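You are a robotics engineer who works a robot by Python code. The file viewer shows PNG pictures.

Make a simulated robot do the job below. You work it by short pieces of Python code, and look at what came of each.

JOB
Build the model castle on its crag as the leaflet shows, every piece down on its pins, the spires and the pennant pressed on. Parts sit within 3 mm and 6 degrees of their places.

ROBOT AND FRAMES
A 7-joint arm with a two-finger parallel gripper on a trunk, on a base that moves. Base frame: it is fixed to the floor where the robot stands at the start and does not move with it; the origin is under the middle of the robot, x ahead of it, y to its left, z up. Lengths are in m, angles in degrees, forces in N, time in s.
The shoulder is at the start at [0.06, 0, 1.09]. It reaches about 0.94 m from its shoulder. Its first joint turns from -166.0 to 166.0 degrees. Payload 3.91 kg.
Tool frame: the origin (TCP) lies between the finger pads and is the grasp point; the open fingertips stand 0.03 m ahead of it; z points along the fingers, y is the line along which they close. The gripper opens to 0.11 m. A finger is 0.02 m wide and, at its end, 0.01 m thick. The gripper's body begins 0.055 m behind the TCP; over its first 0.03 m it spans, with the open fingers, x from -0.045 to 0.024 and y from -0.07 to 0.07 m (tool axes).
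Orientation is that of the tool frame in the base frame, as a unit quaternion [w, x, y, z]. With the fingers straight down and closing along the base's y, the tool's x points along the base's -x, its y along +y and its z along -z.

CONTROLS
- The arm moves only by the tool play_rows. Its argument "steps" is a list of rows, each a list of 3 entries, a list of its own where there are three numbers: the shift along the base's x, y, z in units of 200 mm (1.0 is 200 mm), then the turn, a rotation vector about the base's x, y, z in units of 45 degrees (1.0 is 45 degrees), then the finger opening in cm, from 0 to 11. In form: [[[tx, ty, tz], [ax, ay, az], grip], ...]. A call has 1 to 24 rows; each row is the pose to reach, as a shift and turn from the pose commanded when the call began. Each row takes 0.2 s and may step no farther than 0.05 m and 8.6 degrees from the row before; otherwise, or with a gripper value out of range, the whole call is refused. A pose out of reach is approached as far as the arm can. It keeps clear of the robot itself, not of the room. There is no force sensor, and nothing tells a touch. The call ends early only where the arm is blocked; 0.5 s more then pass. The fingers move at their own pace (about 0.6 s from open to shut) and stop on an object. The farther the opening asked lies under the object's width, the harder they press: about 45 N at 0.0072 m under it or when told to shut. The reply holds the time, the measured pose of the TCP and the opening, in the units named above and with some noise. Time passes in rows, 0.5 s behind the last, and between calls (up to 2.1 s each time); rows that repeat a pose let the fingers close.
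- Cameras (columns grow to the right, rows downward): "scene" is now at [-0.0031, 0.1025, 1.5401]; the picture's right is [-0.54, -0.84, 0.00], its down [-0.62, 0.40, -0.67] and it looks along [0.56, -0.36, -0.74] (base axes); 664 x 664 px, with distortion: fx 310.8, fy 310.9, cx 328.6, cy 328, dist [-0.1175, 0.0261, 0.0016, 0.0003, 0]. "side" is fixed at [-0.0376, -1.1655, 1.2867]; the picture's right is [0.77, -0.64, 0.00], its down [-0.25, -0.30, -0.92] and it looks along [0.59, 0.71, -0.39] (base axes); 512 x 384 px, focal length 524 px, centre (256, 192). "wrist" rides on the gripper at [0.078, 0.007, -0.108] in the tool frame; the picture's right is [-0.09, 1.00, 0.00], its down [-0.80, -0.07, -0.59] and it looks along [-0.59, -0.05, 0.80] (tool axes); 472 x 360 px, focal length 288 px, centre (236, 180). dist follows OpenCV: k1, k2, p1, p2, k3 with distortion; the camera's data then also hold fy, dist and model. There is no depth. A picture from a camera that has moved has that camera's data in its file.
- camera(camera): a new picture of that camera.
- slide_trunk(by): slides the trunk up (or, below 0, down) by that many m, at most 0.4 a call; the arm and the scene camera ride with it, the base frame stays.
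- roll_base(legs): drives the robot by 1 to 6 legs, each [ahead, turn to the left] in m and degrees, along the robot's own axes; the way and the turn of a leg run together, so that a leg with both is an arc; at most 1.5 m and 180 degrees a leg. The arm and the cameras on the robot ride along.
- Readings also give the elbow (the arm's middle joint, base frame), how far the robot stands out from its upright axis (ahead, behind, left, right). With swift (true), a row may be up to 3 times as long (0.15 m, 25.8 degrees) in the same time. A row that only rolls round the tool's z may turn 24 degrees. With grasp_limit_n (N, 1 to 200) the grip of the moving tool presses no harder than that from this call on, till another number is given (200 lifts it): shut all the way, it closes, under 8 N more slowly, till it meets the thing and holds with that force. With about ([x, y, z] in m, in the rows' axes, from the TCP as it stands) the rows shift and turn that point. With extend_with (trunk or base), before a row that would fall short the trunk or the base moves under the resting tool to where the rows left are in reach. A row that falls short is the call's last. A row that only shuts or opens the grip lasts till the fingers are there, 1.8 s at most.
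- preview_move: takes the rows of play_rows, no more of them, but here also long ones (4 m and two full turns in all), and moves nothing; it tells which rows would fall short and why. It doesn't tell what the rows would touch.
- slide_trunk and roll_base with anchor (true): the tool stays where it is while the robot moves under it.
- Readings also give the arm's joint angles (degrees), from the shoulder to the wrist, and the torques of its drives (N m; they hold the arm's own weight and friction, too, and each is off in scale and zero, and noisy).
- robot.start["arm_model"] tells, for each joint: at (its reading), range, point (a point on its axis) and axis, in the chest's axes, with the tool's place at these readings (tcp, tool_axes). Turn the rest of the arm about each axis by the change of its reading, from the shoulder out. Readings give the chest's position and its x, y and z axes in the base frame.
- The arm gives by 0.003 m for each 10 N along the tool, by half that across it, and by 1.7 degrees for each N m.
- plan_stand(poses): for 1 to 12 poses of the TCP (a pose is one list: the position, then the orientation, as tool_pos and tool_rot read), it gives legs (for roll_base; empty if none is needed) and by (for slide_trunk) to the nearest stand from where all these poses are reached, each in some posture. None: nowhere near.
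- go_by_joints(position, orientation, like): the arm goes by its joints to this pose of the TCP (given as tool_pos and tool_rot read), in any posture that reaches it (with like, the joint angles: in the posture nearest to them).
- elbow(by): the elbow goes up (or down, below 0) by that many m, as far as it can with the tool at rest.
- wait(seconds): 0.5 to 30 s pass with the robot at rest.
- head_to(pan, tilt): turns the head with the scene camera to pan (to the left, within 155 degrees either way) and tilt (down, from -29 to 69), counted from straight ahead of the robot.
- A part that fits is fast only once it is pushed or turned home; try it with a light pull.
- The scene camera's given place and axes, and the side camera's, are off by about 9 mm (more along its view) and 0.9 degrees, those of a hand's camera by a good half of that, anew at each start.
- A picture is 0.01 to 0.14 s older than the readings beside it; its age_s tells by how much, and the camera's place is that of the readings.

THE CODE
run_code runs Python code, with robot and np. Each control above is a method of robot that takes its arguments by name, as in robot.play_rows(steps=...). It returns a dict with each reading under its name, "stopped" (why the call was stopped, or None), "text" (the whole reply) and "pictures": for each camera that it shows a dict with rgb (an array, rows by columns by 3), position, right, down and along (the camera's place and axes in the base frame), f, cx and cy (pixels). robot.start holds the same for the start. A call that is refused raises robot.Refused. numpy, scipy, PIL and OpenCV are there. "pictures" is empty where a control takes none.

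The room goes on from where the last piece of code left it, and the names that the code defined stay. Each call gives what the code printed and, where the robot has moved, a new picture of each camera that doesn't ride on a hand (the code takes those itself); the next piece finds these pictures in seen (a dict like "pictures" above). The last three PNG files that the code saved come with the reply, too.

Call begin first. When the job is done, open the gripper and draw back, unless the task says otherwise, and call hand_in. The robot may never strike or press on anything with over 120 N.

Request:
begin()

```text
The code runs in /workdir/runs/start0.
time_s: 0.0
tool_pos: [0.2029, -0.3964, 1.079]
tool_rot: [-0.001, 0.0, 1.0, 0.0]
width: 0.11
joint angles: [54.4, 12.1, -17.8, 113.6, 4.5, 55.0, -74.5]
joint torques: [-0.04, -15.4, -1.46, -9.69, -0.06, 0.02, -0.15]
elbow: [0.1181, -0.0996, 1.4545]
trunk travel left (down, up): [-0.535, 0.075]
robot x, y, heading: [-0.0007, 0.0004, -0.0]
stands out: [0.251, 0.25, 0.258, 0.466]
chest position: [0.0014, -0.0011, 1.0907]
chest axes: [[1.0, 0.0, 0.0], [0.0, 1.0, 0.0001], [0.0, -0.0001, 1.0]]
head pan, tilt: [-32.9, 48.0]
at 0 s; pictures: scene, side
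```

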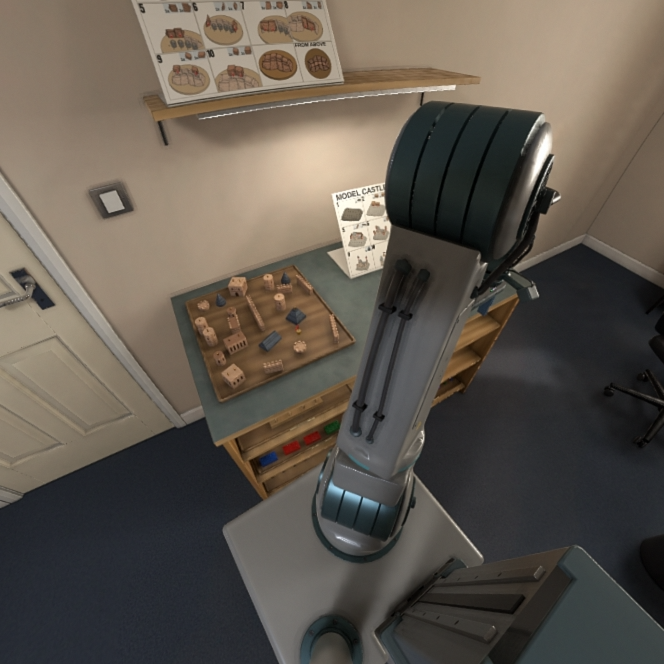

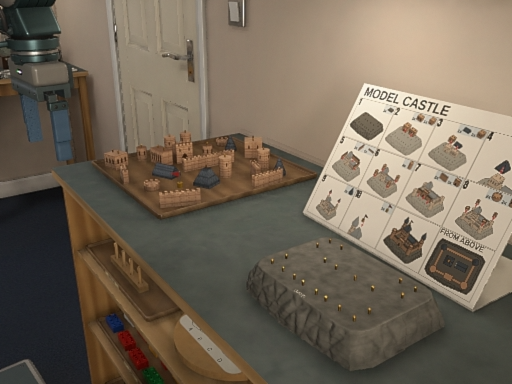

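```python
import json, time
def short(d):
    for k,v in d.items():
        if k=='pictures':
            for c,p in v.items():
                print(c,{kk:(vv.shape if kk=='rgb' else vv) for kk,vv in p.items()})
        else: print(k,':',v)
short(robot.start)
print([m for m in dir(robot) if not m.startswith('_')])
import os; print(os.getcwd(), os.listdir('.'))
```

```text
stopped : None
text : time_s: 0.0
tool_pos: [0.2029, -0.3964, 1.079]
tool_rot: [-0.001, 0.0, 1.0, 0.0]
width: 0.11
joint angles: [54.4, 12.1, -17.8, 113.6, 4.5, 55.0, -74.5]
joint torques: [-0.04, -15.4, -1.46, -9.69, -0.06, 0.02, -0.15]
elbow: [0.1181, -0.0996, 1.4545]
trunk travel left (down, up): [-0.535, 0.075]
robot x, y, heading: [-0.0007, 0.0004, -0.0]
stands out: [0.251, 0.25, 0.258, 0.466]
chest position: [0.0014, -0.0011, 1.0907]
chest axes: [[1.0, 0.0, 0.0], [0.0, 1.0, 0.0001], [0.0, -0.0001, 1.0]]
head pan, tilt: [-32.9, 48.0]
time_s : 0.0
tool_pos : [0.2029, -0.3964, 1.079]
tool_rot : [-0.001, 0.0, 1.0, 0.0]
width : 0.11
joint angles : [54.4, 12.1, -17.8, 113.6, 4.5, 55.0, -74.5]
joint torques : [-0.04, -15.4, -1.46, -9.69, -0.06, 0.02, -0.15]
elbow : [0.1181, -0.0996, 1.4545]
trunk travel left (down, up) : [-0.535, 0.075]
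robot x, y, heading : [-0.0007, 0.0004, -0.0]
stands out : [0.251, 0.25, 0.258, 0.466]
chest position : [0.0014, -0.0011, 1.0907]
chest axes : [[1.0, 0.0, 0.0], [0.0, 1.0, 0.0001], [0.0, -0.0001, 1.0]]
head pan, tilt : [-32.9, 48.0]
scene {'position': array([-0.0031,  0.1025,  1.5401]), 'right': array([-0.5431, -0.8397,  0.    ]), 'down': array([-0.6236,  0.4034, -0.6696]), 'along': array([ 0.5623, -0.3636, -0.7427]), 'f': 310.8, 'cx': 328.6, 'cy': 328.0, 'fy': 310.9, 'dist': array([-0.1175,  0.0261,  0.0016,  0.0003,  0.    ]), 'model': 'radial', 'age_s': 0.023, 'rgb': (664, 664, 3)}
wrist {'position': array([ 0.1232, -0.388 ,  1.1866]), 'right': array([ 8.820e-02,  9.961e-01, -5.000e-04]), 'down': array([ 0.8008, -0.0707,  0.5947]), 'along': array([ 0.5923, -0.0529, -0.804 ]), 'f': 288.3, 'cx': 236.0, 'cy': 180.0, 'age_s': 0.031, 'rgb': (360, 472, 3)}
side {'position': array([-0.0376, -1.1655,  1.2867]), 'right': array([ 0.7703, -0.6377,  0.    ]), 'down': array([-0.2455, -0.2966, -0.9229]), 'along': array([ 0.5885,  0.7109, -0.385 ]), 'f': 523.8, 'cx': 256.0, 'cy': 192.0, 'age_s': 0.042, 'rgb': (384, 512, 3)}
arm_model : {'at': [54.42, 12.08, -17.84, 113.58, 4.5, 54.98, -74.47], 'range': [[-164.0, 164.0], [-84.0, 118.0], [-147.0, 147.0], [2.0, 147.0], [-164.0, 164.0], [-115.0, 115.0], [-172.0, 172.0]], 'point': [[0.06, 0.0, -0.1599], [0.06, 0.0001, 0.0001], [0.0739, -0.0193, 0.1115], [0.1173, -0.1, 0.3641], [0.1505, -0.2084, 0.3307], [0.2027, -0.3962, 0.1942], [0.2027, -0.3962, 0.1242]], 'axis': [[0.0, -0.0001, -1.0], [0.8133, 0.5818, 0.0], [0.1218, -0.1702, 0.9779], [0.9485, 0.3102, -0.0641], [0.2193, -0.7891, -0.5738], [0.9635, 0.2677, 0.0], [0.0001, -0.0001, -1.0]], 'slides': [False, False, False, False, False, False, False], 'tcp': [0.2028, -0.3962, -0.0108], 'tool_axes':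 [[-1.0, 0.0, -0.0001], [0.0, 1.0, -0.0001], [0.0001, -0.0001, -1.0]]}
['Refused', 'start']
/workdir/runs/start0 ['now.json', '.link', '.new', '.mark', '.shown', 'printed.txt', 'pics']
at 0 s; pictures: none, as the robot has not moved
```

```python
from PIL import Image
import cv2
from scipy.spatial.transform import Rotation as Rot
def save(img,name,scale=1,box=None):
    a=img['rgb'] if isinstance(img,dict) else img
    a=np.asarray(a)
    if box is not None:
        x0,y0,x1,y1=box; a=a[y0:y1,x0:x1]
    if scale!=1:
        a=cv2.resize(a,None,fx=scale,fy=scale,interpolation=cv2.INTER_CUBIC)
    Image.fromarray(a).save(name)
P=robot.start['pictures']
save(P['wrist'],'w.png',2)
save(P['side'],'s.png',3,(0,60,512,384))
save(P['scene'],'c.png',4,(160,170,420,420))
```

```text
at 0 s; pictures: w.png, s.png, c.png
```

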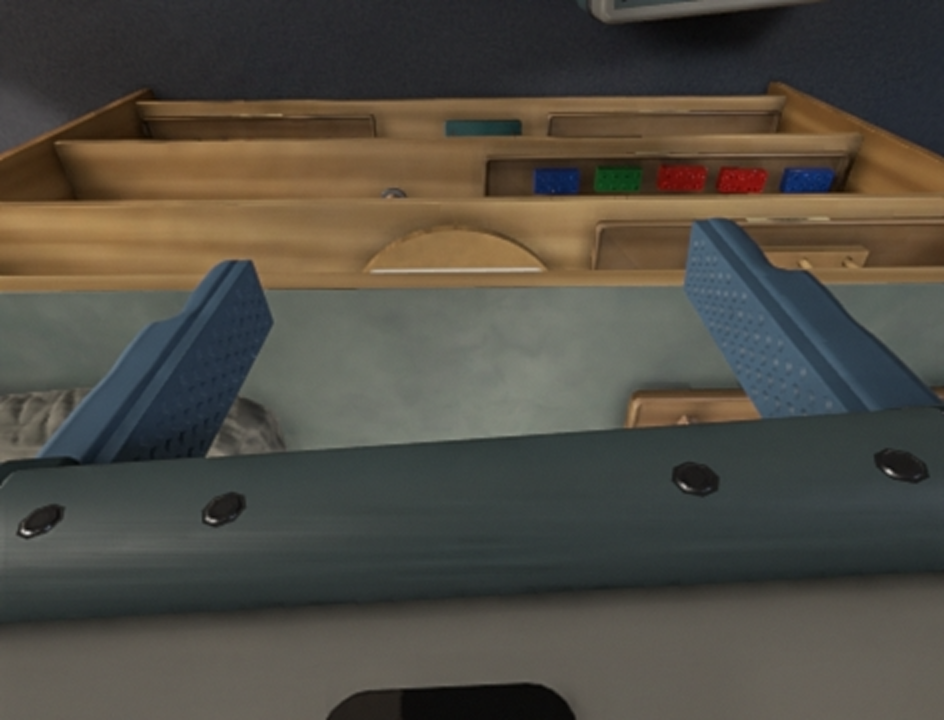

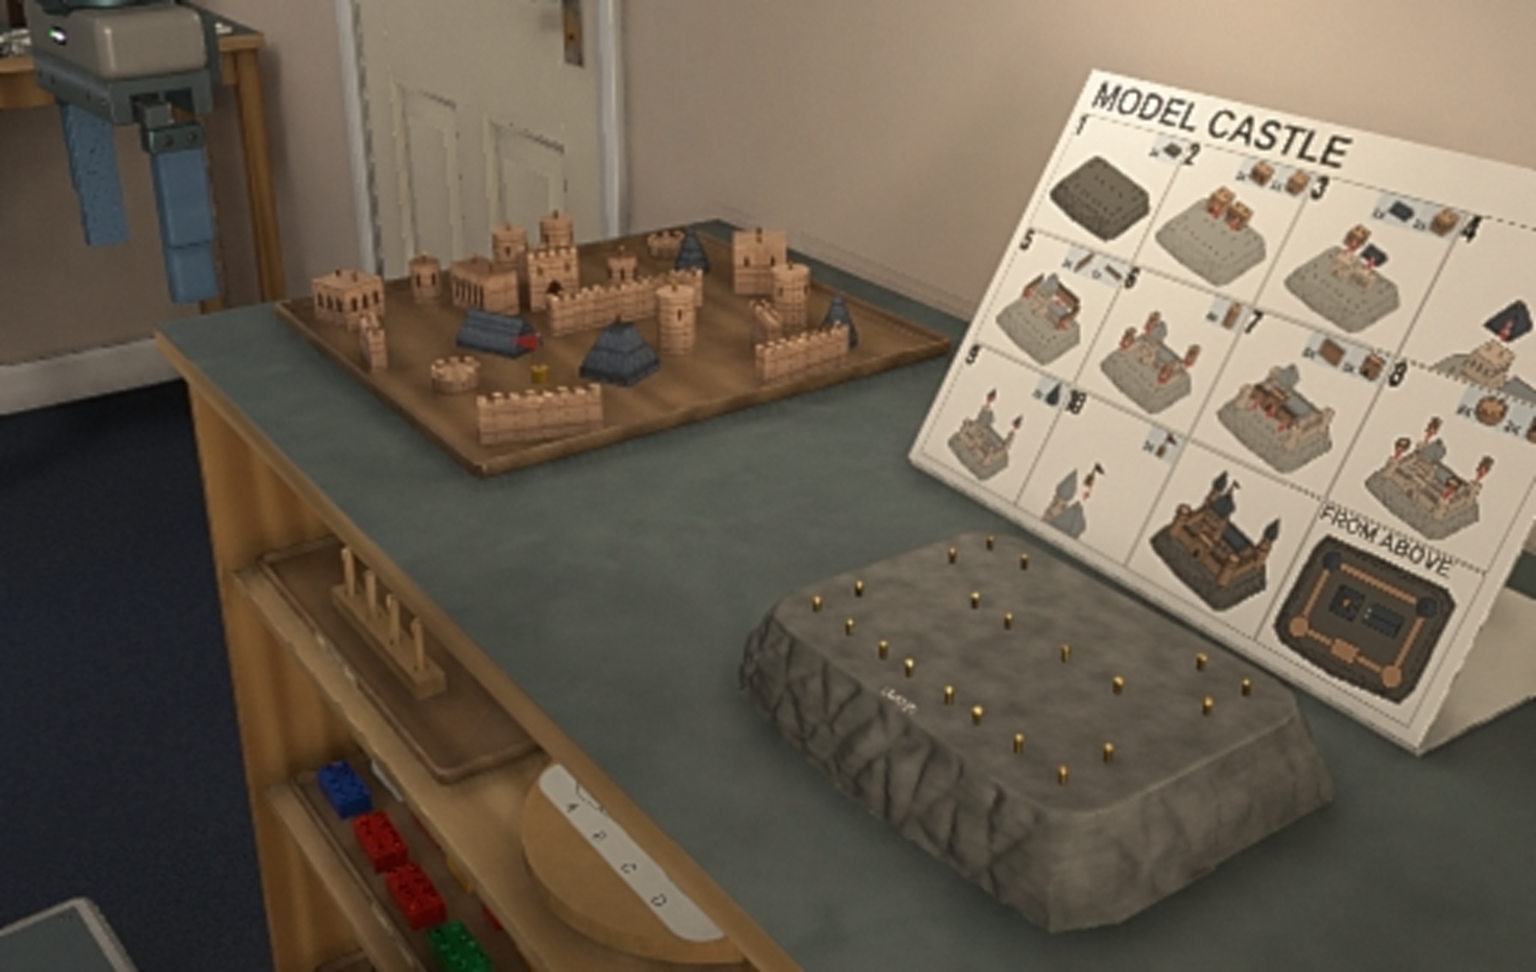

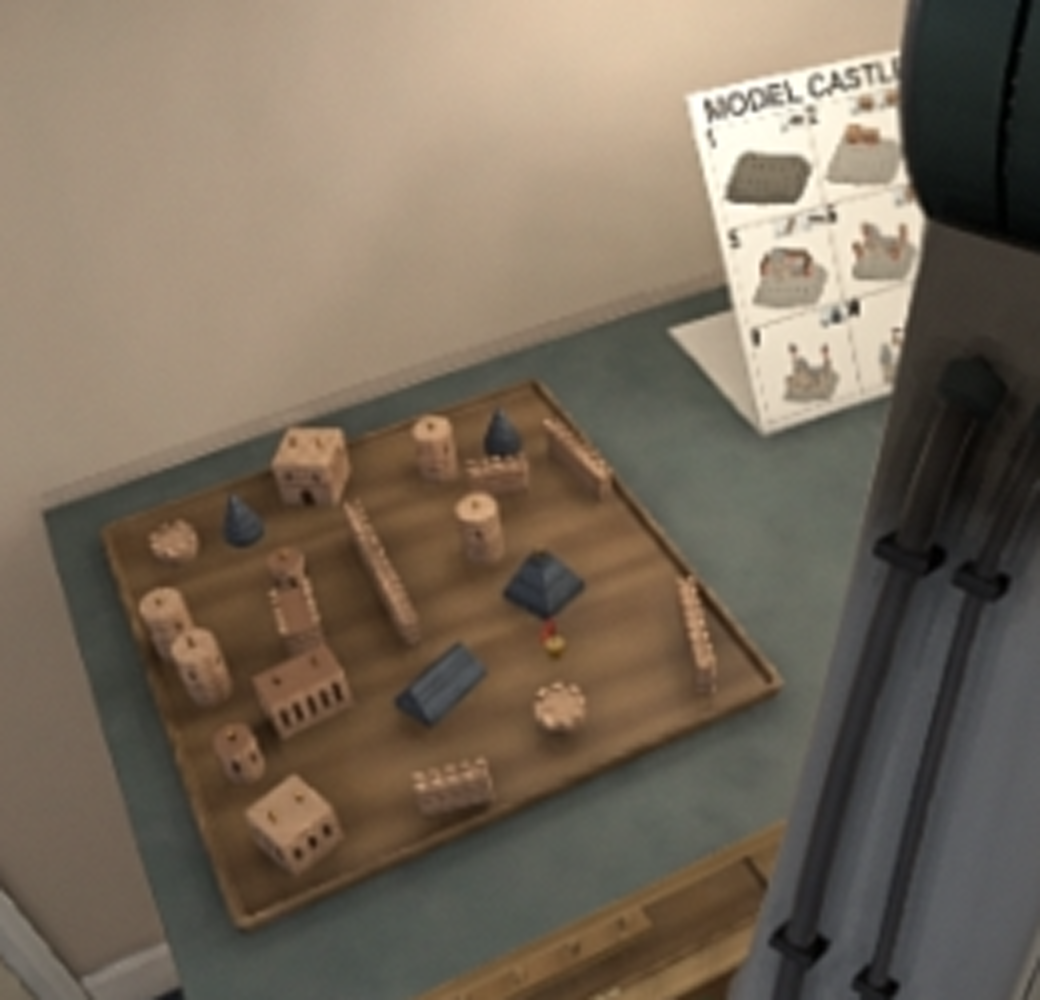

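```python
def ray(p,u,v):
    fx=p['f']; fy=p.get('fy',fx)
    if p.get('dist') is not None:
        K=np.array([[fx,0,p['cx']],[0,fy,p['cy']],[0,0,1.]])
        x,y=cv2.undistortPointsIter(np.array([[[u,v]]],float),K,np.array(p['dist'],float),None,None,(3,100,1e-9))[0,0]
    else:
        x=(u-p['cx'])/fx; y=(v-p['cy'])/fy
    d=np.array(p['along'])+x*np.array(p['right'])+y*np.array(p['down'])
    return np.array(p['position'],float), d/np.linalg.norm(d)
def proj(p,X):
    X=np.atleast_2d(np.array(X,float))-np.array(p['position'])
    c=np.stack([X@np.array(p['right']),X@np.array(p['down']),X@np.array(p['along'])],1)
    x=c[:,0]/c[:,2]; y=c[:,1]/c[:,2]
    if p.get('dist') is not None:
        k1,k2,p1,p2,k3=p['dist']; r2=x*x+y*y
        f=1+k1*r2+k2*r2**2+k3*r2**3
        x,y=x*f+2*p1*x*y+p2*(r2+2*x*x), y*f+p1*(r2+2*y*y)+2*p2*x*y
    return np.stack([x*p['f']+p['cx'],y*p.get('fy',p['f'])+p['cy']],1)
def tri(obs):
    A=np.zeros((3,3));b=np.zeros(3)
    for p,u,v in obs:
        o,d=ray(p,u,v); M=np.eye(3)-np.outer(d,d); A+=M; b+=M@o
    X=np.linalg.solve(A,b)
    return X,[np.round(proj(p,X)[0]-[u,v],1) for p,u,v in obs]
def onz(p,u,v,z):
    o,d=ray(p,u,v); return o+d*(z-o[2])/d[2]
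sc=P['scene'];sd=P['side']
f1=lambda x,y:(sc,x/4+160,y/4+170)
f2=lambda x,y:(sd,x/3,y/3+60)
print(tri([f1(778,682),f2(483,470)]))
print(tri([f1(243,925),f2(277,303)]))
print(tri([f1(533,382),f2(950,343)]))
print('leaf bl',tri([f1(765,433),f2(910,460)]))
print('leaf tl',tri([f1(688,95),f2(1093,70)]))
print('table far',tri([f1(45,510),f2(718,220)]))
print('table near',tri([(sc,215,444),f2(157,332)]))
for z in [0.80,0.82,0.84]:
  print(z,[np.round(onz(*f2(*q),z),3) for q in [(1420,755),(1050,930),(1335,800),(740,690),(800,970)]])
```

```text
(array([ 0.44473672, -0.28190079,  0.82487864]), [array([0.9, 2.5]), array([ 2.8, -2.7])])
(array([0.46995687, 0.12701442, 0.82797415]), [array([0.3, 1.2]), array([ 0.9, -0.8])])
(array([ 0.87672999, -0.30716807,  0.82138746]), [array([0.3, 1.5]), array([ 1.3, -1.9])])
leaf bl (array([ 0.69358346, -0.44818203,  0.81890593]), [array([0.4, 2.1]), array([ 2.1, -2.9])])
leaf tl (array([ 0.8454244 , -0.46013317,  1.07852289]), [array([0.1, 1.8]), array([ 1.2, -2.6])])
table far (array([0.97612752, 0.14049808, 0.80873105]), [array([0.3, 1.2]), array([ 0.7, -1.1])])
table near (array([0.38040709, 0.18220076, 0.80583254]), [array([0.4, 1.3]), array([ 1. , -0.7])])
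0.8 [array([ 0.658, -0.856,  0.8  ]), array([ 0.411, -0.82 ,  0.8  ]), array([ 0.591, -0.849,  0.8  ]), array([ 0.424, -0.584,  0.8  ]), array([ 0.309, -0.768,  0.8  ])]
0.82 [array([ 0.63 , -0.869,  0.82 ]), array([ 0.392, -0.834,  0.82 ]), array([ 0.565, -0.862,  0.82 ]), array([ 0.405, -0.607,  0.82 ]), array([ 0.295, -0.784,  0.82 ])]
0.84 [array([ 0.601, -0.882,  0.84 ]), array([ 0.374, -0.849,  0.84 ]), array([ 0.539, -0.875,  0.84 ]), array([ 0.386, -0.631,  0.84 ]), array([ 0.281, -0.801,  0.84 ])]
at 0 s; pictures: none, as the robot has not moved
```

```python
t0=time.time()
rs=[robot.camera(camera='wrist') for i in range(6)]
print(time.time()-t0)
for r in rs: print(r['time_s'],r['tool_pos'],r['tool_rot'],r['width'],r['pictures']['wrist']['position'],r['pictures']['wrist']['along'],r['robot x, y, heading'])
print(rs[0]['text'])
r=robot.head_to(pan=-75,tilt=50); a=robot.camera(camera='scene')['pictures']['scene']; save(a,'a.png')
r=robot.head_to(pan=20,tilt=65); a=robot.camera(camera='scene')['pictures']['scene']; save(a,'b.png')
r=robot.head_to(pan=150,tilt=55); a=robot.camera(camera='scene')['pictures']['scene']; save(a,'c.png')
r=robot.head_to(pan=0,tilt=25)
```

```text
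2.497096300125122
Traceback (most recent call last):
  File "code4", line 5, in <module>
    for r in rs: print(r['time_s'],r['tool_pos'],r['tool_rot'],r['width'],r['pictures']['wrist']['position'],r['pictures']['wrist']['along'],r['robot x, y, heading'])
                       ~^^^^^^^^^^
KeyError: 'time_s'
at 0 s; pictures: none, as the robot has not moved
```

```python
short(rs[0])
for r in rs: print(r['pictures']['wrist']['position'],r['pictures']['wrist']['along'])
for i in range(5):
    r=robot.wait(seconds=0.5); print(r['time_s'],r['tool_pos'],r['tool_rot'],r['width'],r['robot x, y, heading'],r['joint angles'],r['joint torques'])
r=robot.head_to(pan=-75,tilt=50); a=robot.camera(camera='scene')['pictures']['scene']; save(a,'a.png')
r=robot.head_to(pan=20,tilt=65); a=robot.camera(camera='scene')['pictures']['scene']; save(a,'b.png')
r=robot.head_to(pan=150,tilt=55); a=robot.camera(camera='scene')['pictures']['scene']; save(a,'c.png')
r=robot.head_to(pan=0,tilt=25)
```

```text
stopped : None
text : taken
taken : 
wrist {'position': array([ 0.1232, -0.388 ,  1.1866]), 'right': array([ 8.820e-02,  9.961e-01, -5.000e-04]), 'down': array([ 0.8008, -0.0707,  0.5947]), 'along': array([ 0.5923, -0.0529, -0.804 ]), 'f': 288.3, 'cx': 236.0, 'cy': 180.0, 'age_s': 0.031, 'rgb': (360, 472, 3)}
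[ 0.1232 -0.388   1.1866] [ 0.5923 -0.0529 -0.804 ]
[ 0.1232 -0.388   1.1866] [ 0.5923 -0.0529 -0.804 ]
[ 0.1232 -0.388   1.1866] [ 0.5923 -0.0529 -0.804 ]
[ 0.1232 -0.388   1.1866] [ 0.5923 -0.0529 -0.804 ]
[ 0.1232 -0.388   1.1866] [ 0.5923 -0.0529 -0.804 ]
[ 0.1232 -0.388   1.1866] [ 0.5923 -0.0529 -0.804 ]
0.5 [0.2028, -0.3965, 1.0791] [-0.001, 0.0, 1.0, 0.0] 0.11 [-0.0007, 0.0004, -0.0] [54.4, 12.1, -17.8, 113.6, 4.5, 55.0, -74.5] [-0.11, -15.31, -1.4, -9.5, -0.09, 0.02, -0.15]
1.0 [0.2029, -0.3964, 1.079] [-0.001, 0.0, 1.0, 0.0] 0.11 [-0.0007, 0.0004, -0.0] [54.4, 12.1, -17.8, 113.6, 4.5, 55.0, -74.5] [-0.06, -15.38, -1.44, -9.71, -0.08, 0.02, -0.14]
1.5 [0.2028, -0.3965, 1.079] [-0.001, 0.0, 1.0, 0.0] 0.11 [-0.0007, 0.0004, -0.0] [54.4, 12.1, -17.8, 113.6, 4.5, 55.0, -74.5] [-0.05, -15.39, -1.5, -9.68, -0.05, 0.02, -0.17]
2.0 [0.2029, -0.3965, 1.0791] [-0.001, 0.0, 1.0, 0.0] 0.11 [-0.0007, 0.0004, -0.0] [54.4, 12.1, -17.8, 113.6, 4.5, 55.0, -74.5] [-0.04, -15.33, -1.47, -9.72, -0.07, 0.02, -0.16]
2.5 [0.2029, -0.3965, 1.0791] [-0.001, 0.0, 1.0, 0.0] 0.11 [-0.0007, 0.0004, -0.0] [54.4, 12.1, -17.8, 113.6, 4.5, 55.0, -74.5] [-0.03, -15.4, -1.39, -9.61, -0.06, 0.03, -0.14]
at 11 s; pictures: scene, side, a.png, b.png, c.png
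```

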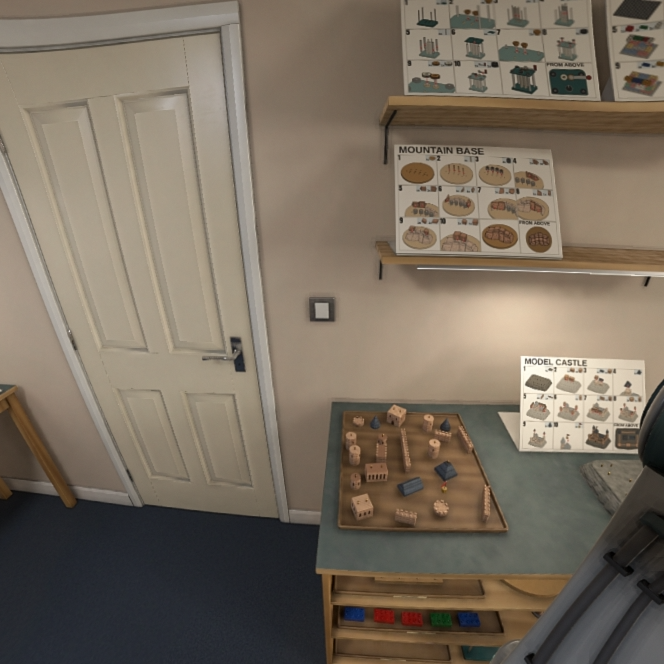

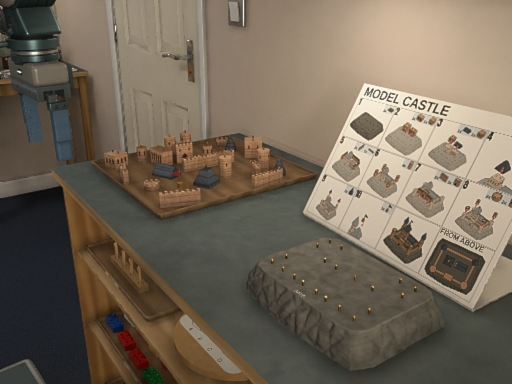

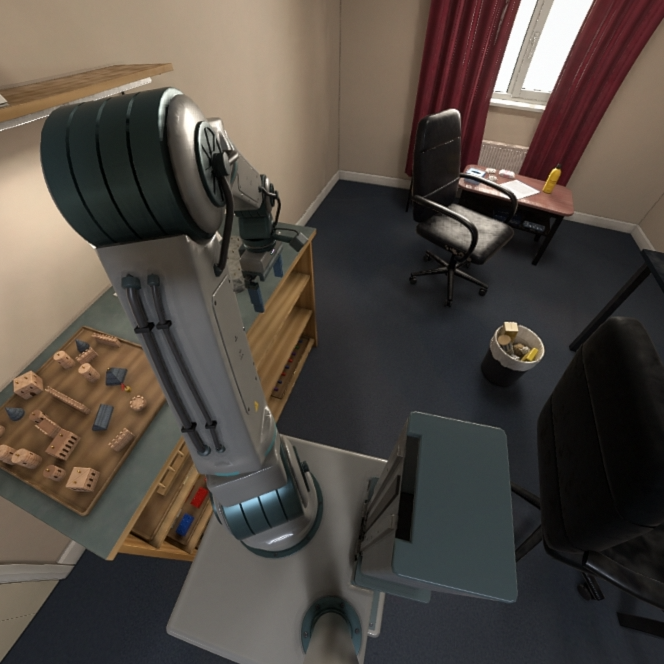

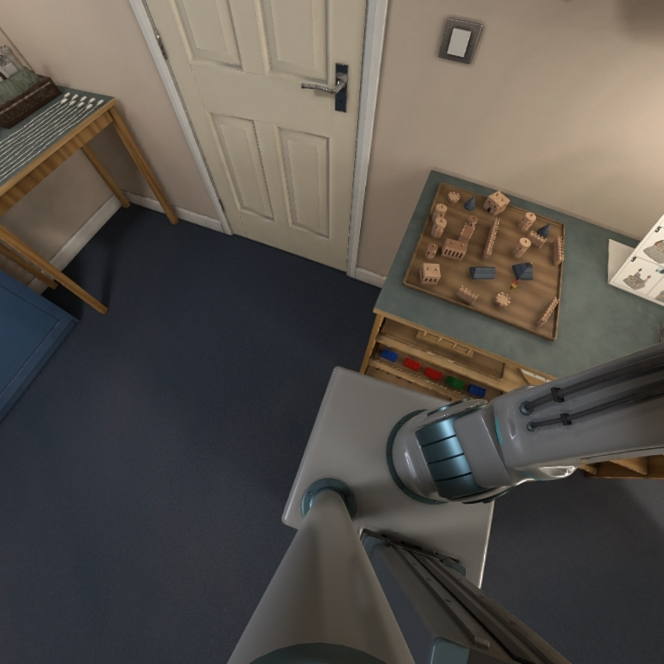

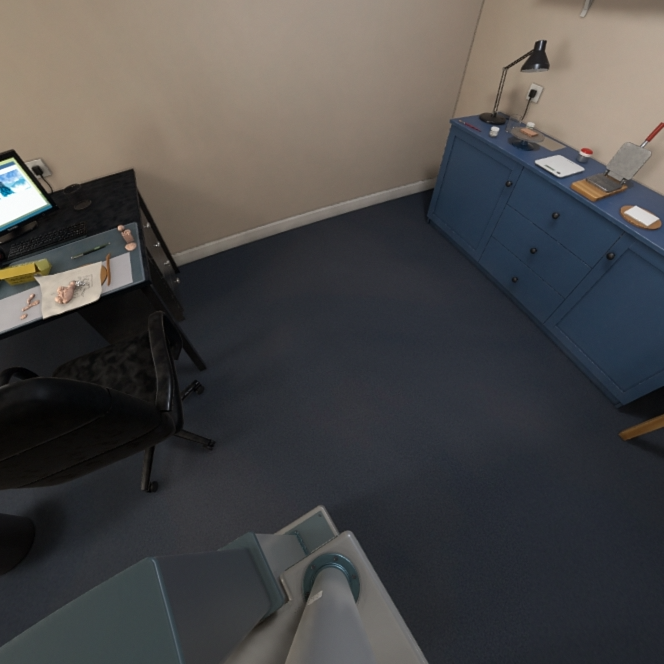

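```python
def cam(c='wrist'):
    return robot.camera(camera=c)['pictures'][c]
r=robot.head_to(pan=-125,tilt=55); pa=cam('scene'); save(pa,'a.png',1.5)
def grid(p,z,xs,ys,name,scale=1.5):
    a=cv2.resize(p['rgb'],None,fx=scale,fy=scale,interpolation=cv2.INTER_CUBIC).copy()
    a=np.clip(255*(a/255.)**0.6,0,255).astype(np.uint8)
    for x in xs:
        for y in ys:
            X=np.array([x,y,z]); d=X-p['position']
            if d@p['along']/np.linalg.norm(d)<0.55: continue
            u,v=(proj(p,X)[0]+0.5)*scale-0.5
            cv2.circle(a,(int(u),int(v)),2,(255,255,0),-1)
            cv2.putText(a,f'{x:.1f},{y:.1f}',(int(u)+2,int(v)-2),0,0.3,(255,255,0),1)
    Image.fromarray(a).save(name)
grid(pa,0,np.arange(-1.4,0.7,0.2),np.arange(-1.6,0.7,0.2),'a.png')
r=robot.head_to(pan=-75,tilt=60); pb=cam('scene')
grid(pb,0,np.arange(-1.4,0.7,0.2),np.arange(-1.6,0.7,0.2),'b.png')
```

```text
at 15 s; pictures: scene, side, a.png, b.png
```

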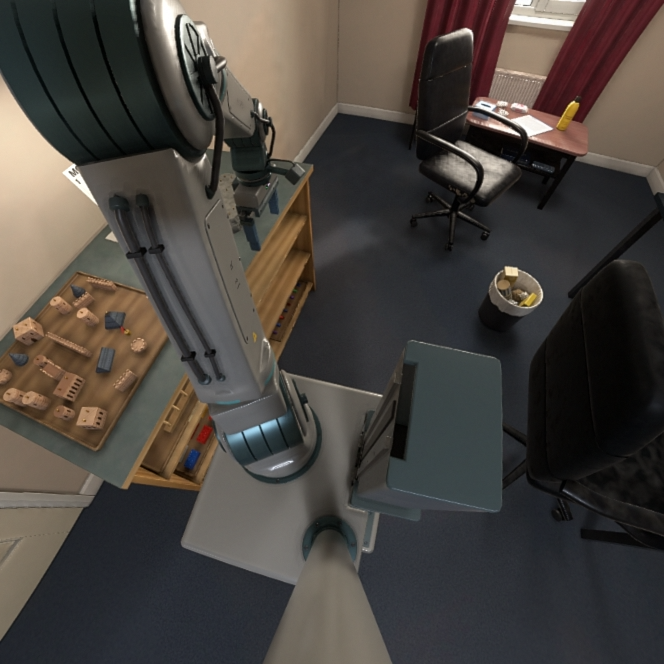

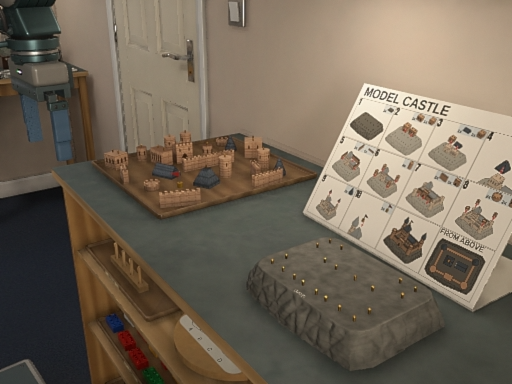

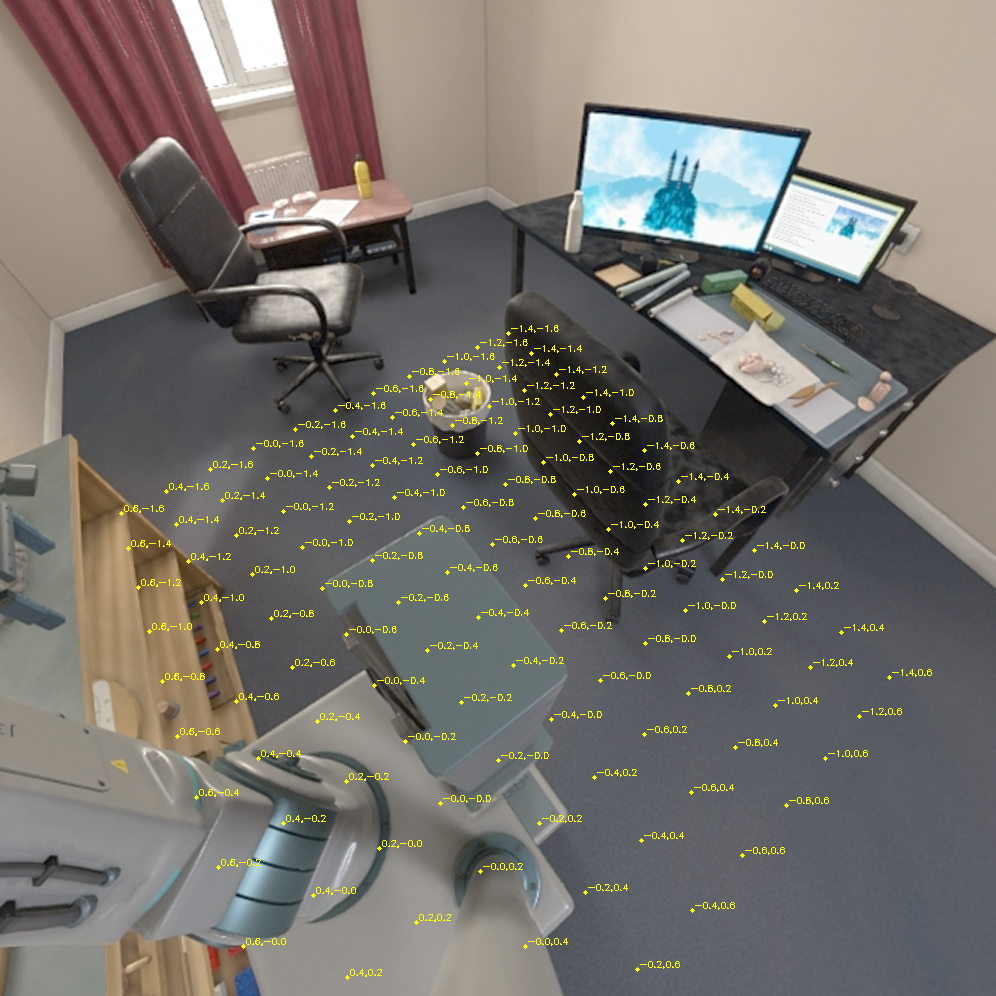

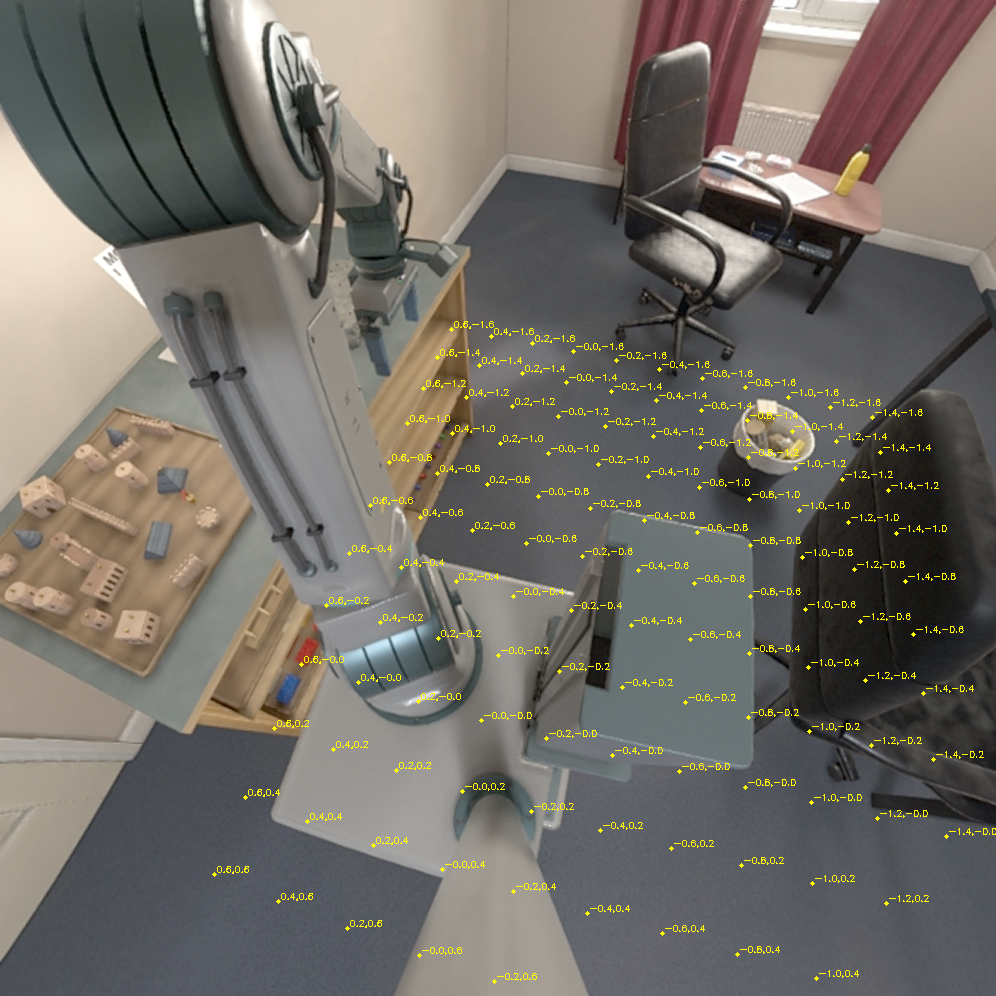

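```python
R0=np.diag([-1.,1,-1])
def Rz(a): return Rot.from_euler('z',a,degrees=True).as_matrix()
def Ry(a): return Rot.from_euler('y',a,degrees=True).as_matrix()
def Rx(a): return Rot.from_euler('x',a,degrees=True).as_matrix()
def ori(yaw=0,tilt=0,roll=0):
    # tilt>0: fingers lean away from the camera side (outwards)
    return Rz(yaw)@Ry(-tilt)@Rx(roll)@R0
def q2R(q): return Rot.from_quat([q[1],q[2],q[3],q[0]]).as_matrix()
def R2q(R):
    q=Rot.from_matrix(R).as_quat(); return [float(q[3]),float(q[0]),float(q[1]),float(q[2])]
def rv(R): return Rot.from_matrix(R).as_rotvec(degrees=True)
class S: pass
def upd(r):
    S.r=r; S.p=np.array(r['tool_pos'],float); S.R=q2R(r['tool_rot']); S.w=r['width']; S.j=np.array(r['joint angles']); S.tq=np.array(r['joint torques'])
    if r['stopped']: print('STOPPED:',r['stopped'])
    return r
def sync():
    upd(robot.wait(seconds=0.5)); S.cp=S.p.copy(); S.cR=S.R.copy()
S.g=11.0
sync()
def rows_to(p,R,g=None,step=0.04,astep=7.0,hold=0):
    g=S.g if g is None else g
    d=np.array(p,float)-S.cp; a=rv(R@S.cR.T)
    n=int(max(1,np.ceil(np.linalg.norm(d)/step),np.ceil(np.linalg.norm(a)/astep)))
    return d,a,n
def move(p=None,R=None,g=None,step=0.04,astep=7.0,hold=0,**kw):
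    p=S.cp.copy() if p is None else np.array(p,float); R=S.cR.copy() if R is None else R
    if g is not None: S.g=g
    d,a,n=rows_to(p,R,step=step,astep=astep)
    done=0; tot=n+hold
    while done<tot:
        k=min(24,tot-done); f0=min(done,n)/n
        rows=[]
        for i in range(1,k+1):
            f=min(done+i,n)/n-f0
            rows.append([(d*f/0.2).tolist(),(a*f/45).tolist(),float(S.g)])
        r=upd(robot.play_rows(steps=rows,**kw))
        S.cp=S.cp+d*f; S.cR=Rot.from_rotvec(a*f,degrees=True).as_matrix()@S.cR
        done+=k
        if r['stopped'] or 'short' in r['text']:
            print('!!',r['text']); S.cp=S.p.copy(); S.cR=S.R.copy(); raise RuntimeError('move fell short')
    return r
def prev(p,R):
    d,a,n=rows_to(p,R); n=min(n,24)
    return robot.preview_move(steps=[[(d*i/n/0.2).tolist(),(a*i/n/45).tolist(),float(S.g)] for i in range(1,n+1)])['text']
def st():
    print('p',S.p,'err mm',np.round((S.p-S.cp)*1e3,1),'rot err',np.round(rv(S.R@S.cR.T),2),'w',S.w,'j',S.j,'elbow',S.r['elbow'],'base',S.r['robot x, y, heading'],'chest z',S.r['chest position'][2])
print(prev([0.40,-0.15,1.12],ori(0)))
r=move([0.40,-0.15,1.12],ori(0)); st(); print(r['text'])
r=robot.head_to(pan=-125,tilt=55); pa=cam('scene')
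r=robot.slide_trunk(by=0.07); print(r['text']); sync(); pa2=cam('scene')
save(np.hstack([pa['rgb'][150:450,300:600],pa2['rgb'][150:450,300:600]]),'a.png',2)
```

```text
every row is in reach
p [ 0.4038 -0.1479  1.1213] err mm [3.8 2.1 1.3] rot err [-0.11  0.11 -0.11] w 0.11 j [ 25.4   2.2   2.2 117.7  -0.3  60.2 -23. ] elbow [0.1081, -0.022, 1.4687] base [-0.0007, 0.0004, -0.0] chest z 1.0907
time_s: 18.0
tool_pos: [0.4038, -0.1479, 1.1213]
tool_rot: [-0.001, 0.001, 1.0, -0.001]
width: 0.11
joint angles: [25.4, 2.2, 2.2, 117.7, -0.3, 60.2, -23.0]
joint torques: [0.32, -12.48, -0.76, -10.05, 0.04, 0.05, -0.17]
elbow: [0.1081, -0.022, 1.4687]
joints allow a turn about the tool's z of: [190.0, -150.0]
trunk travel left (down, up): [-0.535, 0.075]
robot x, y, heading: [-0.0007, 0.0004, -0.0]
stands out: [0.458, 0.25, 0.258, 0.258]
chest position: [0.0013, -0.0011, 1.0907]
chest axes: [[1.0, 0.0001, 0.0001], [-0.0001, 1.0, 0.0001], [-0.0001, -0.0001, 1.0]]
head pan, tilt: [-75.1, 59.9]
time_s: 21.0
tool_pos: [0.4034, -0.1501, 1.1903]
tool_rot: [-0.001, 0.0, 1.0, 0.0]
width: 0.11
joint angles: [28.2, 2.1, 4.8, 117.7, -0.2, 60.2, -23.3]
joint torques: [-0.01, -12.58, -0.69, -10.37, -0.03, 0.12, -0.17]
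elbow: [0.1063, -0.0206, 1.5337]
trunk travel left (down, up): [-0.605, 0.005]
robot x, y, heading: [-0.0007, 0.0004, -0.0]
stands out: [0.457, 0.25, 0.258, 0.258]
chest position: [-0.0009, 0.001, 1.1574]
chest axes: [[1.0, 0.0, 0.0], [0.0, 1.0, -0.0002], [0.0, 0.0002, 1.0]]
head pan, tilt: [-124.9, 55.1]
at 21 s; pictures: scene, side, a.png
```

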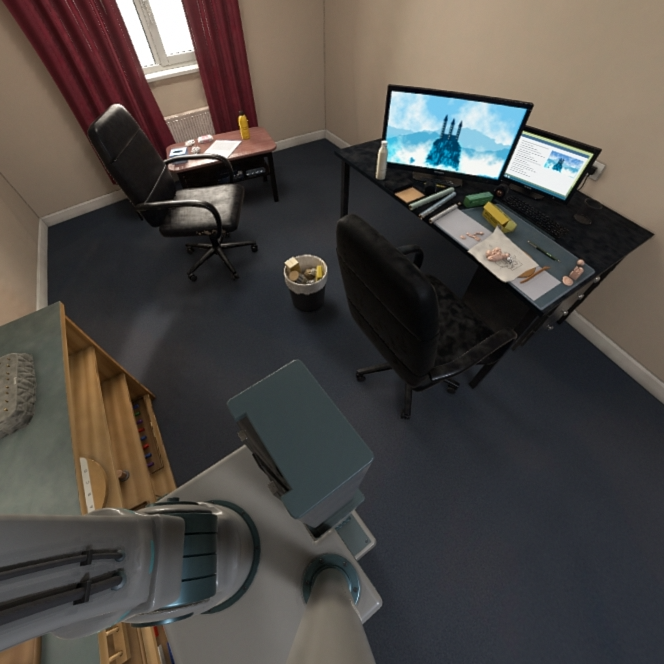

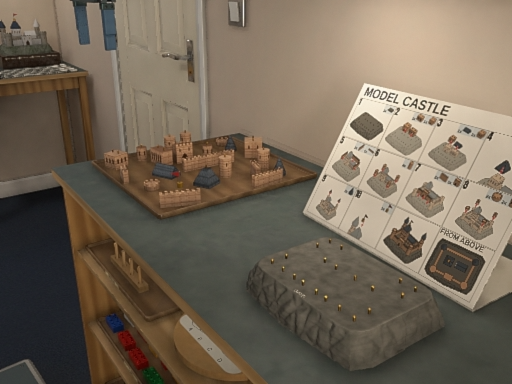

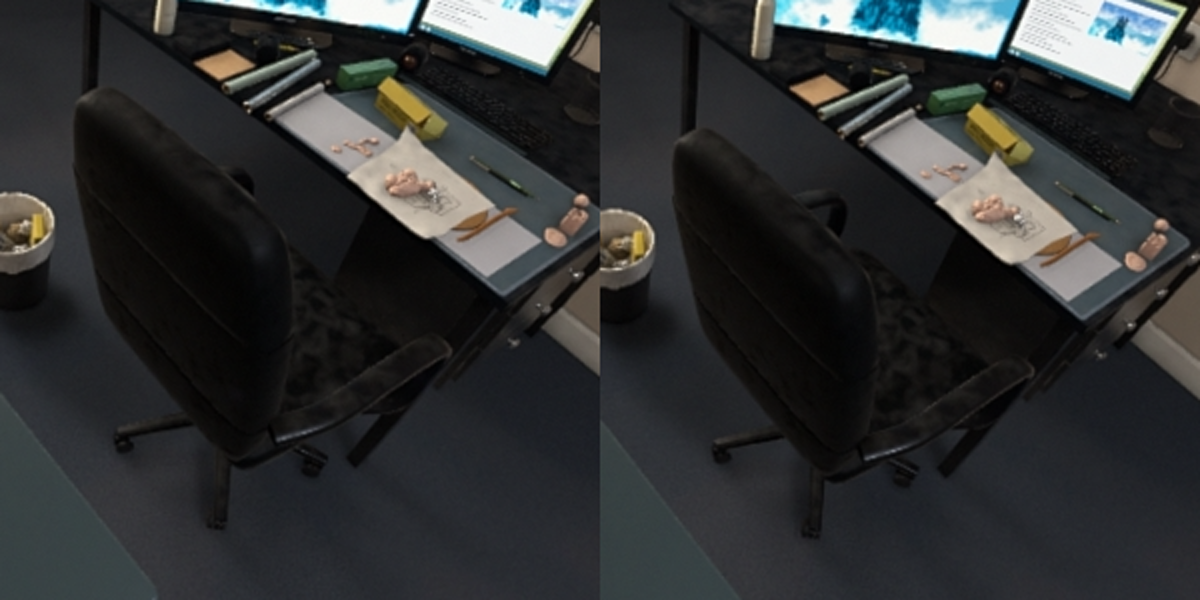

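```python
print(tri([(pa,350,194),(pa2,345.5,215)]))
print(tri([(pa,300+123/2,150+445/2),(pa2,300+121/2,150+457/2)]))
print(onz(pa,300+290/2,150+260/2,1.05))
r=robot.head_to(pan=-40,tilt=50); pc=cam('scene')
r=robot.slide_trunk(by=-0.07); sync(); st()
print(onz(pa2,62,302,0.81),onz(pa2,82,510,0.81))
print(robot.plan_stand(poses=[[0.55,-0.83,0.90]+R2q(ori(0)),[0.5,-0.1,0.85]+R2q(ori(0)),[0.7,-0.25,0.85]+R2q(ori(0))])['text'])
```

```text
(array([-0.59374086, -0.5005254 ,  1.07576682]), [array([-1.7, -0.4]), array([1.6, 0.3])])
(array([-0.6593478 , -0.39759377,  0.13440448]), [array([0.1, 0. ]), array([-0.1, -0. ])])
[-0.59185975 -0.14977723  1.05      ]
p [ 0.4022 -0.1493  1.1205] err mm [0. 0. 0.] rot err [0. 0. 0.] w 0.11 j [ 27.6   2.2   4.3 117.9  -0.2  60.  -23.2] elbow [0.1096, -0.0222, 1.4687] base [-0.0007, 0.0004, -0.0] chest z 1.0904
[ 0.28648024 -1.01254125  0.81      ] [ 0.34221782 -0.27082672  0.81      ]
legs: [[0.0, -78.7], [0.3824, 0.0], [0.0, 78.7]]
by: 0.0
at 25 s; pictures: scene, side
```

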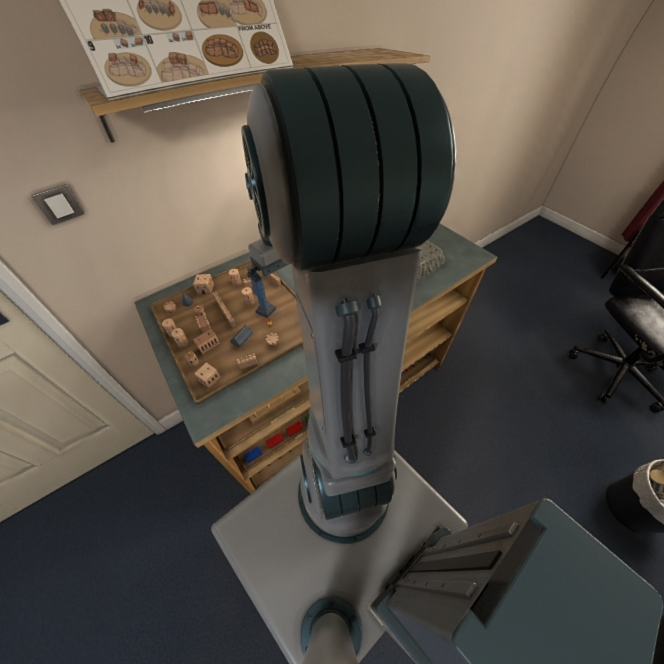

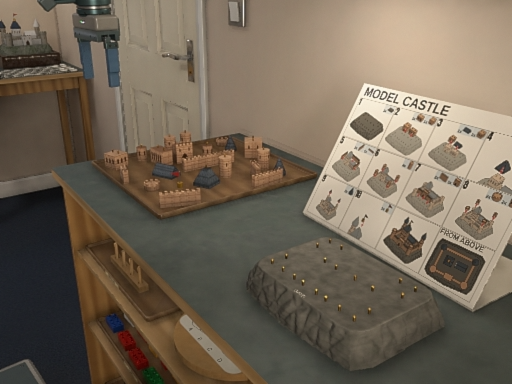

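```python
PICS={}
def snap(name=None,settle=0.0):
    if settle: upd(robot.wait(seconds=max(0.5,settle)))
    p=dict(cam('wrist')); p['tp']=S.p.copy(); p['tR']=S.R.copy(); p['cp']=S.cp.copy(); p['cR']=S.cR.copy(); p['j']=S.j.copy(); p['w']=S.w; p['base']=list(S.r['robot x, y, heading'])
    if name: PICS[name]=p
    return p
def show(p,name,scale=2.5,box=(0,0,472,240),flip=True,gamma=1.0):
    a=p['rgb'] if isinstance(p,dict) else p
    x0,y0,x1,y1=box; a=a[y0:y1,x0:x1]
    a=cv2.resize(a,None,fx=scale,fy=scale,interpolation=cv2.INTER_LANCZOS4)
    if gamma!=1: a=np.clip(255*(a/255.)**gamma,0,255).astype(np.uint8)
    if flip: a=a[::-1,::-1]
    if name: Image.fromarray(np.ascontiguousarray(a)).save(name)
    return np.ascontiguousarray(a)
move([0.50,-0.08,1.0],ori(-4)); st()
for i in range(4): upd(robot.wait(seconds=0.5)); st()
p=snap('t1'); show(p,'a.png')
move([0.66,-0.08,1.0],ori(-4)); st()
for i in range(3): upd(robot.wait(seconds=0.5)); st()
p=snap('t2'); show(p,'b.png')
```

```text
p [ 0.5001 -0.0799  0.9997] err mm [ 0.1  0.1 -0.3] rot err [ 0.23 -0.01 -0.13] w 0.11 j [ 16.4  21.9   7.4 114.   -3.8  44.4  -2.7] elbow [0.2307, -0.0449, 1.428] base [-0.0007, 0.0004, -0.0] chest z 1.0904
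p [ 0.5    -0.0798  0.9997] err mm [ 0.   0.2 -0.3] rot err [ 0.23 -0.01 -0.01] w 0.11 j [ 16.5  21.8   7.4 114.1  -3.8  44.3  -2.8] elbow [0.231, -0.0444, 1.4295] base [-0.0007, 0.0004, -0.0] chest z 1.0904
p [ 0.5    -0.0798  0.9997] err mm [ 0.   0.2 -0.3] rot err [ 0.23 -0.01 -0.01] w 0.11 j [ 16.5  21.8   7.4 114.1  -3.8  44.3  -2.8] elbow [0.231, -0.0444, 1.4295] base [-0.0007, 0.0004, -0.0] chest z 1.0904
p [ 0.5    -0.0798  0.9997] err mm [ 0.   0.2 -0.3] rot err [ 0.23 -0.01 -0.01] w 0.11 j [ 16.5  21.8   7.4 114.1  -3.8  44.3  -2.8] elbow [0.231, -0.0444, 1.4295] base [-0.0007, 0.0004, -0.0] chest z 1.0904
p [ 0.5    -0.0798  0.9997] err mm [ 0.   0.2 -0.3] rot err [ 0.23 -0.01 -0.01] w 0.11 j [ 16.5  21.8   7.4 114.1  -3.8  44.3  -2.8] elbow [0.231, -0.0444, 1.4295] base [-0.0007, 0.0004, -0.0] chest z 1.0904
p [ 0.6581 -0.0817  0.9999] err mm [-1.9 -1.7 -0.1] rot err [ 0.23  0.11 -0.01] w 0.11 j [11.8 42.2  6.5 78.1 -4.9 60.2 -0.4] elbow [0.337, -0.0551, 1.348] base [-0.0007, 0.0004, -0.0] chest z 1.0904
p [ 0.6582 -0.081   0.9995] err mm [-1.8 -1.  -0.5] rot err [ 0.23 -0.01 -0.01] w 0.11 j [11.8 42.1  6.6 78.3 -4.9 59.9 -0.4] elbow [0.3386, -0.0536, 1.346] base [-0.0007, 0.0004, -0.0] chest z 1.0904
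p [ 0.6582 -0.081   0.9995] err mm [-1.8 -1.  -0.5] rot err [ 0.23 -0.01 -0.01] w 0.11 j [11.8 42.1  6.6 78.3 -4.9 59.9 -0.4] elbow [0.3386, -0.0536, 1.346] base [-0.0007, 0.0004, -0.0] chest z 1.0904
p [ 0.6582 -0.0811  0.9995] err mm [-1.8 -1.1 -0.5] rot err [ 0.23 -0.01 -0.01] w 0.11 j [11.8 42.1  6.6 78.3 -4.9 59.9 -0.4] elbow [0.3386, -0.0536, 1.346] base [-0.0007, 0.0004, -0.0] chest z 1.0904
at 32 s; pictures: scene, side, a.png, b.png
```

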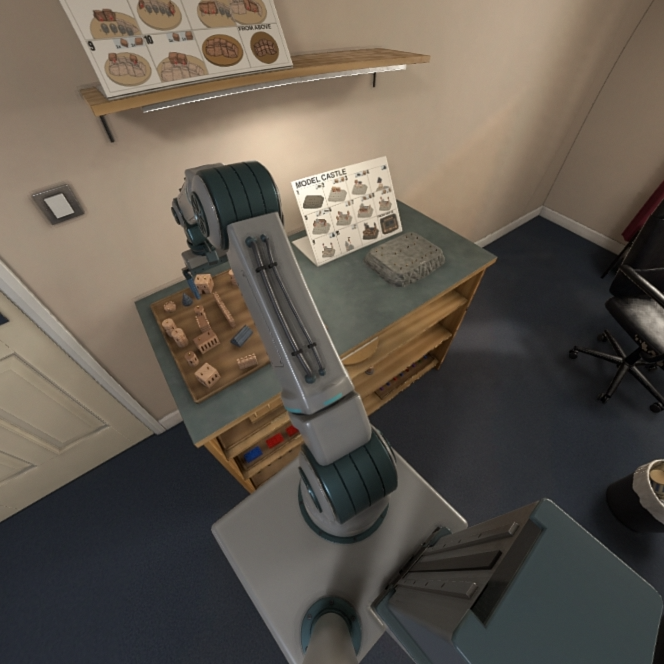

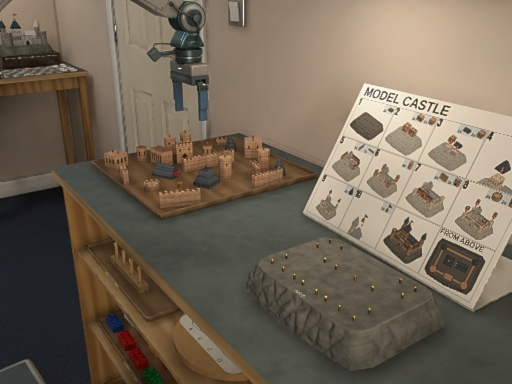

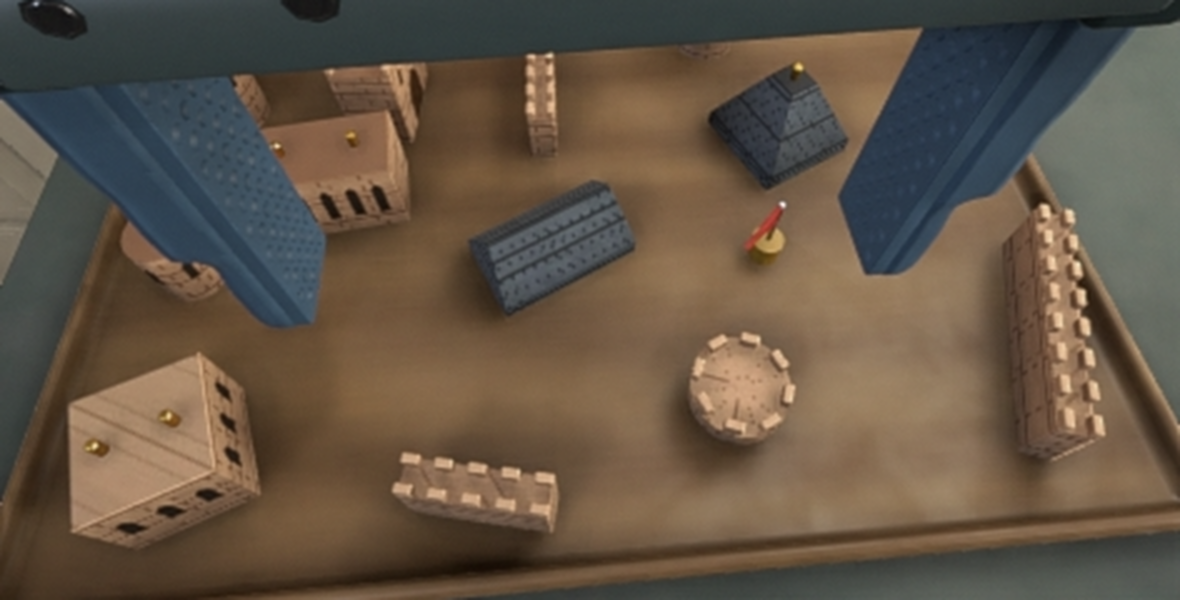

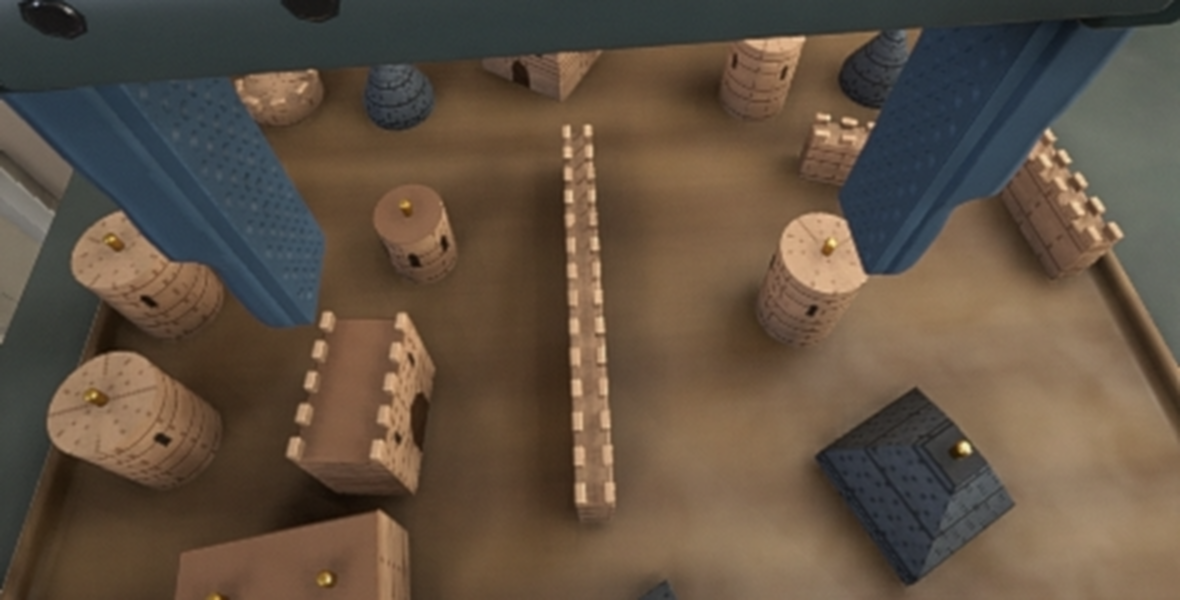

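```python
move([0.60,-0.08,1.12],ori(-4)); move([0.38,-0.03,1.14],ori(0))
r=robot.roll_base(legs=[[-0.06,0],[0,-94.3],[0.46,0],[0,90]]); print(r['text']); sync()
```

```text
time_s: 45.6
tool_pos: [0.307, -0.5055, 1.1395]
tool_rot: [0.002, 0.014, 1.0, -0.001]
width: 0.11
joint angles: [13.4, -6.9, 7.9, 124.2, 1.0, 62.4, -6.1]
joint torques: [0.06, -8.53, -0.82, -10.27, -0.01, 0.0, -0.15]
elbow: [-0.0216, -0.4601, 1.4688]
trunk travel left (down, up): [-0.535, 0.075]
robot x, y, heading: [-0.0759, -0.4685, -1.9]
stands out: [0.425, 0.252, 0.258, 0.258]
chest position: [-0.0733, -0.4681, 1.0894]
chest axes: [[0.9996, -0.0296, 0.0], [0.0296, 0.9996, -0.0001], [0.0, 0.0001, 1.0]]
head pan, tilt: [-39.9, 50.0]
at 46 s; pictures: scene, side
```

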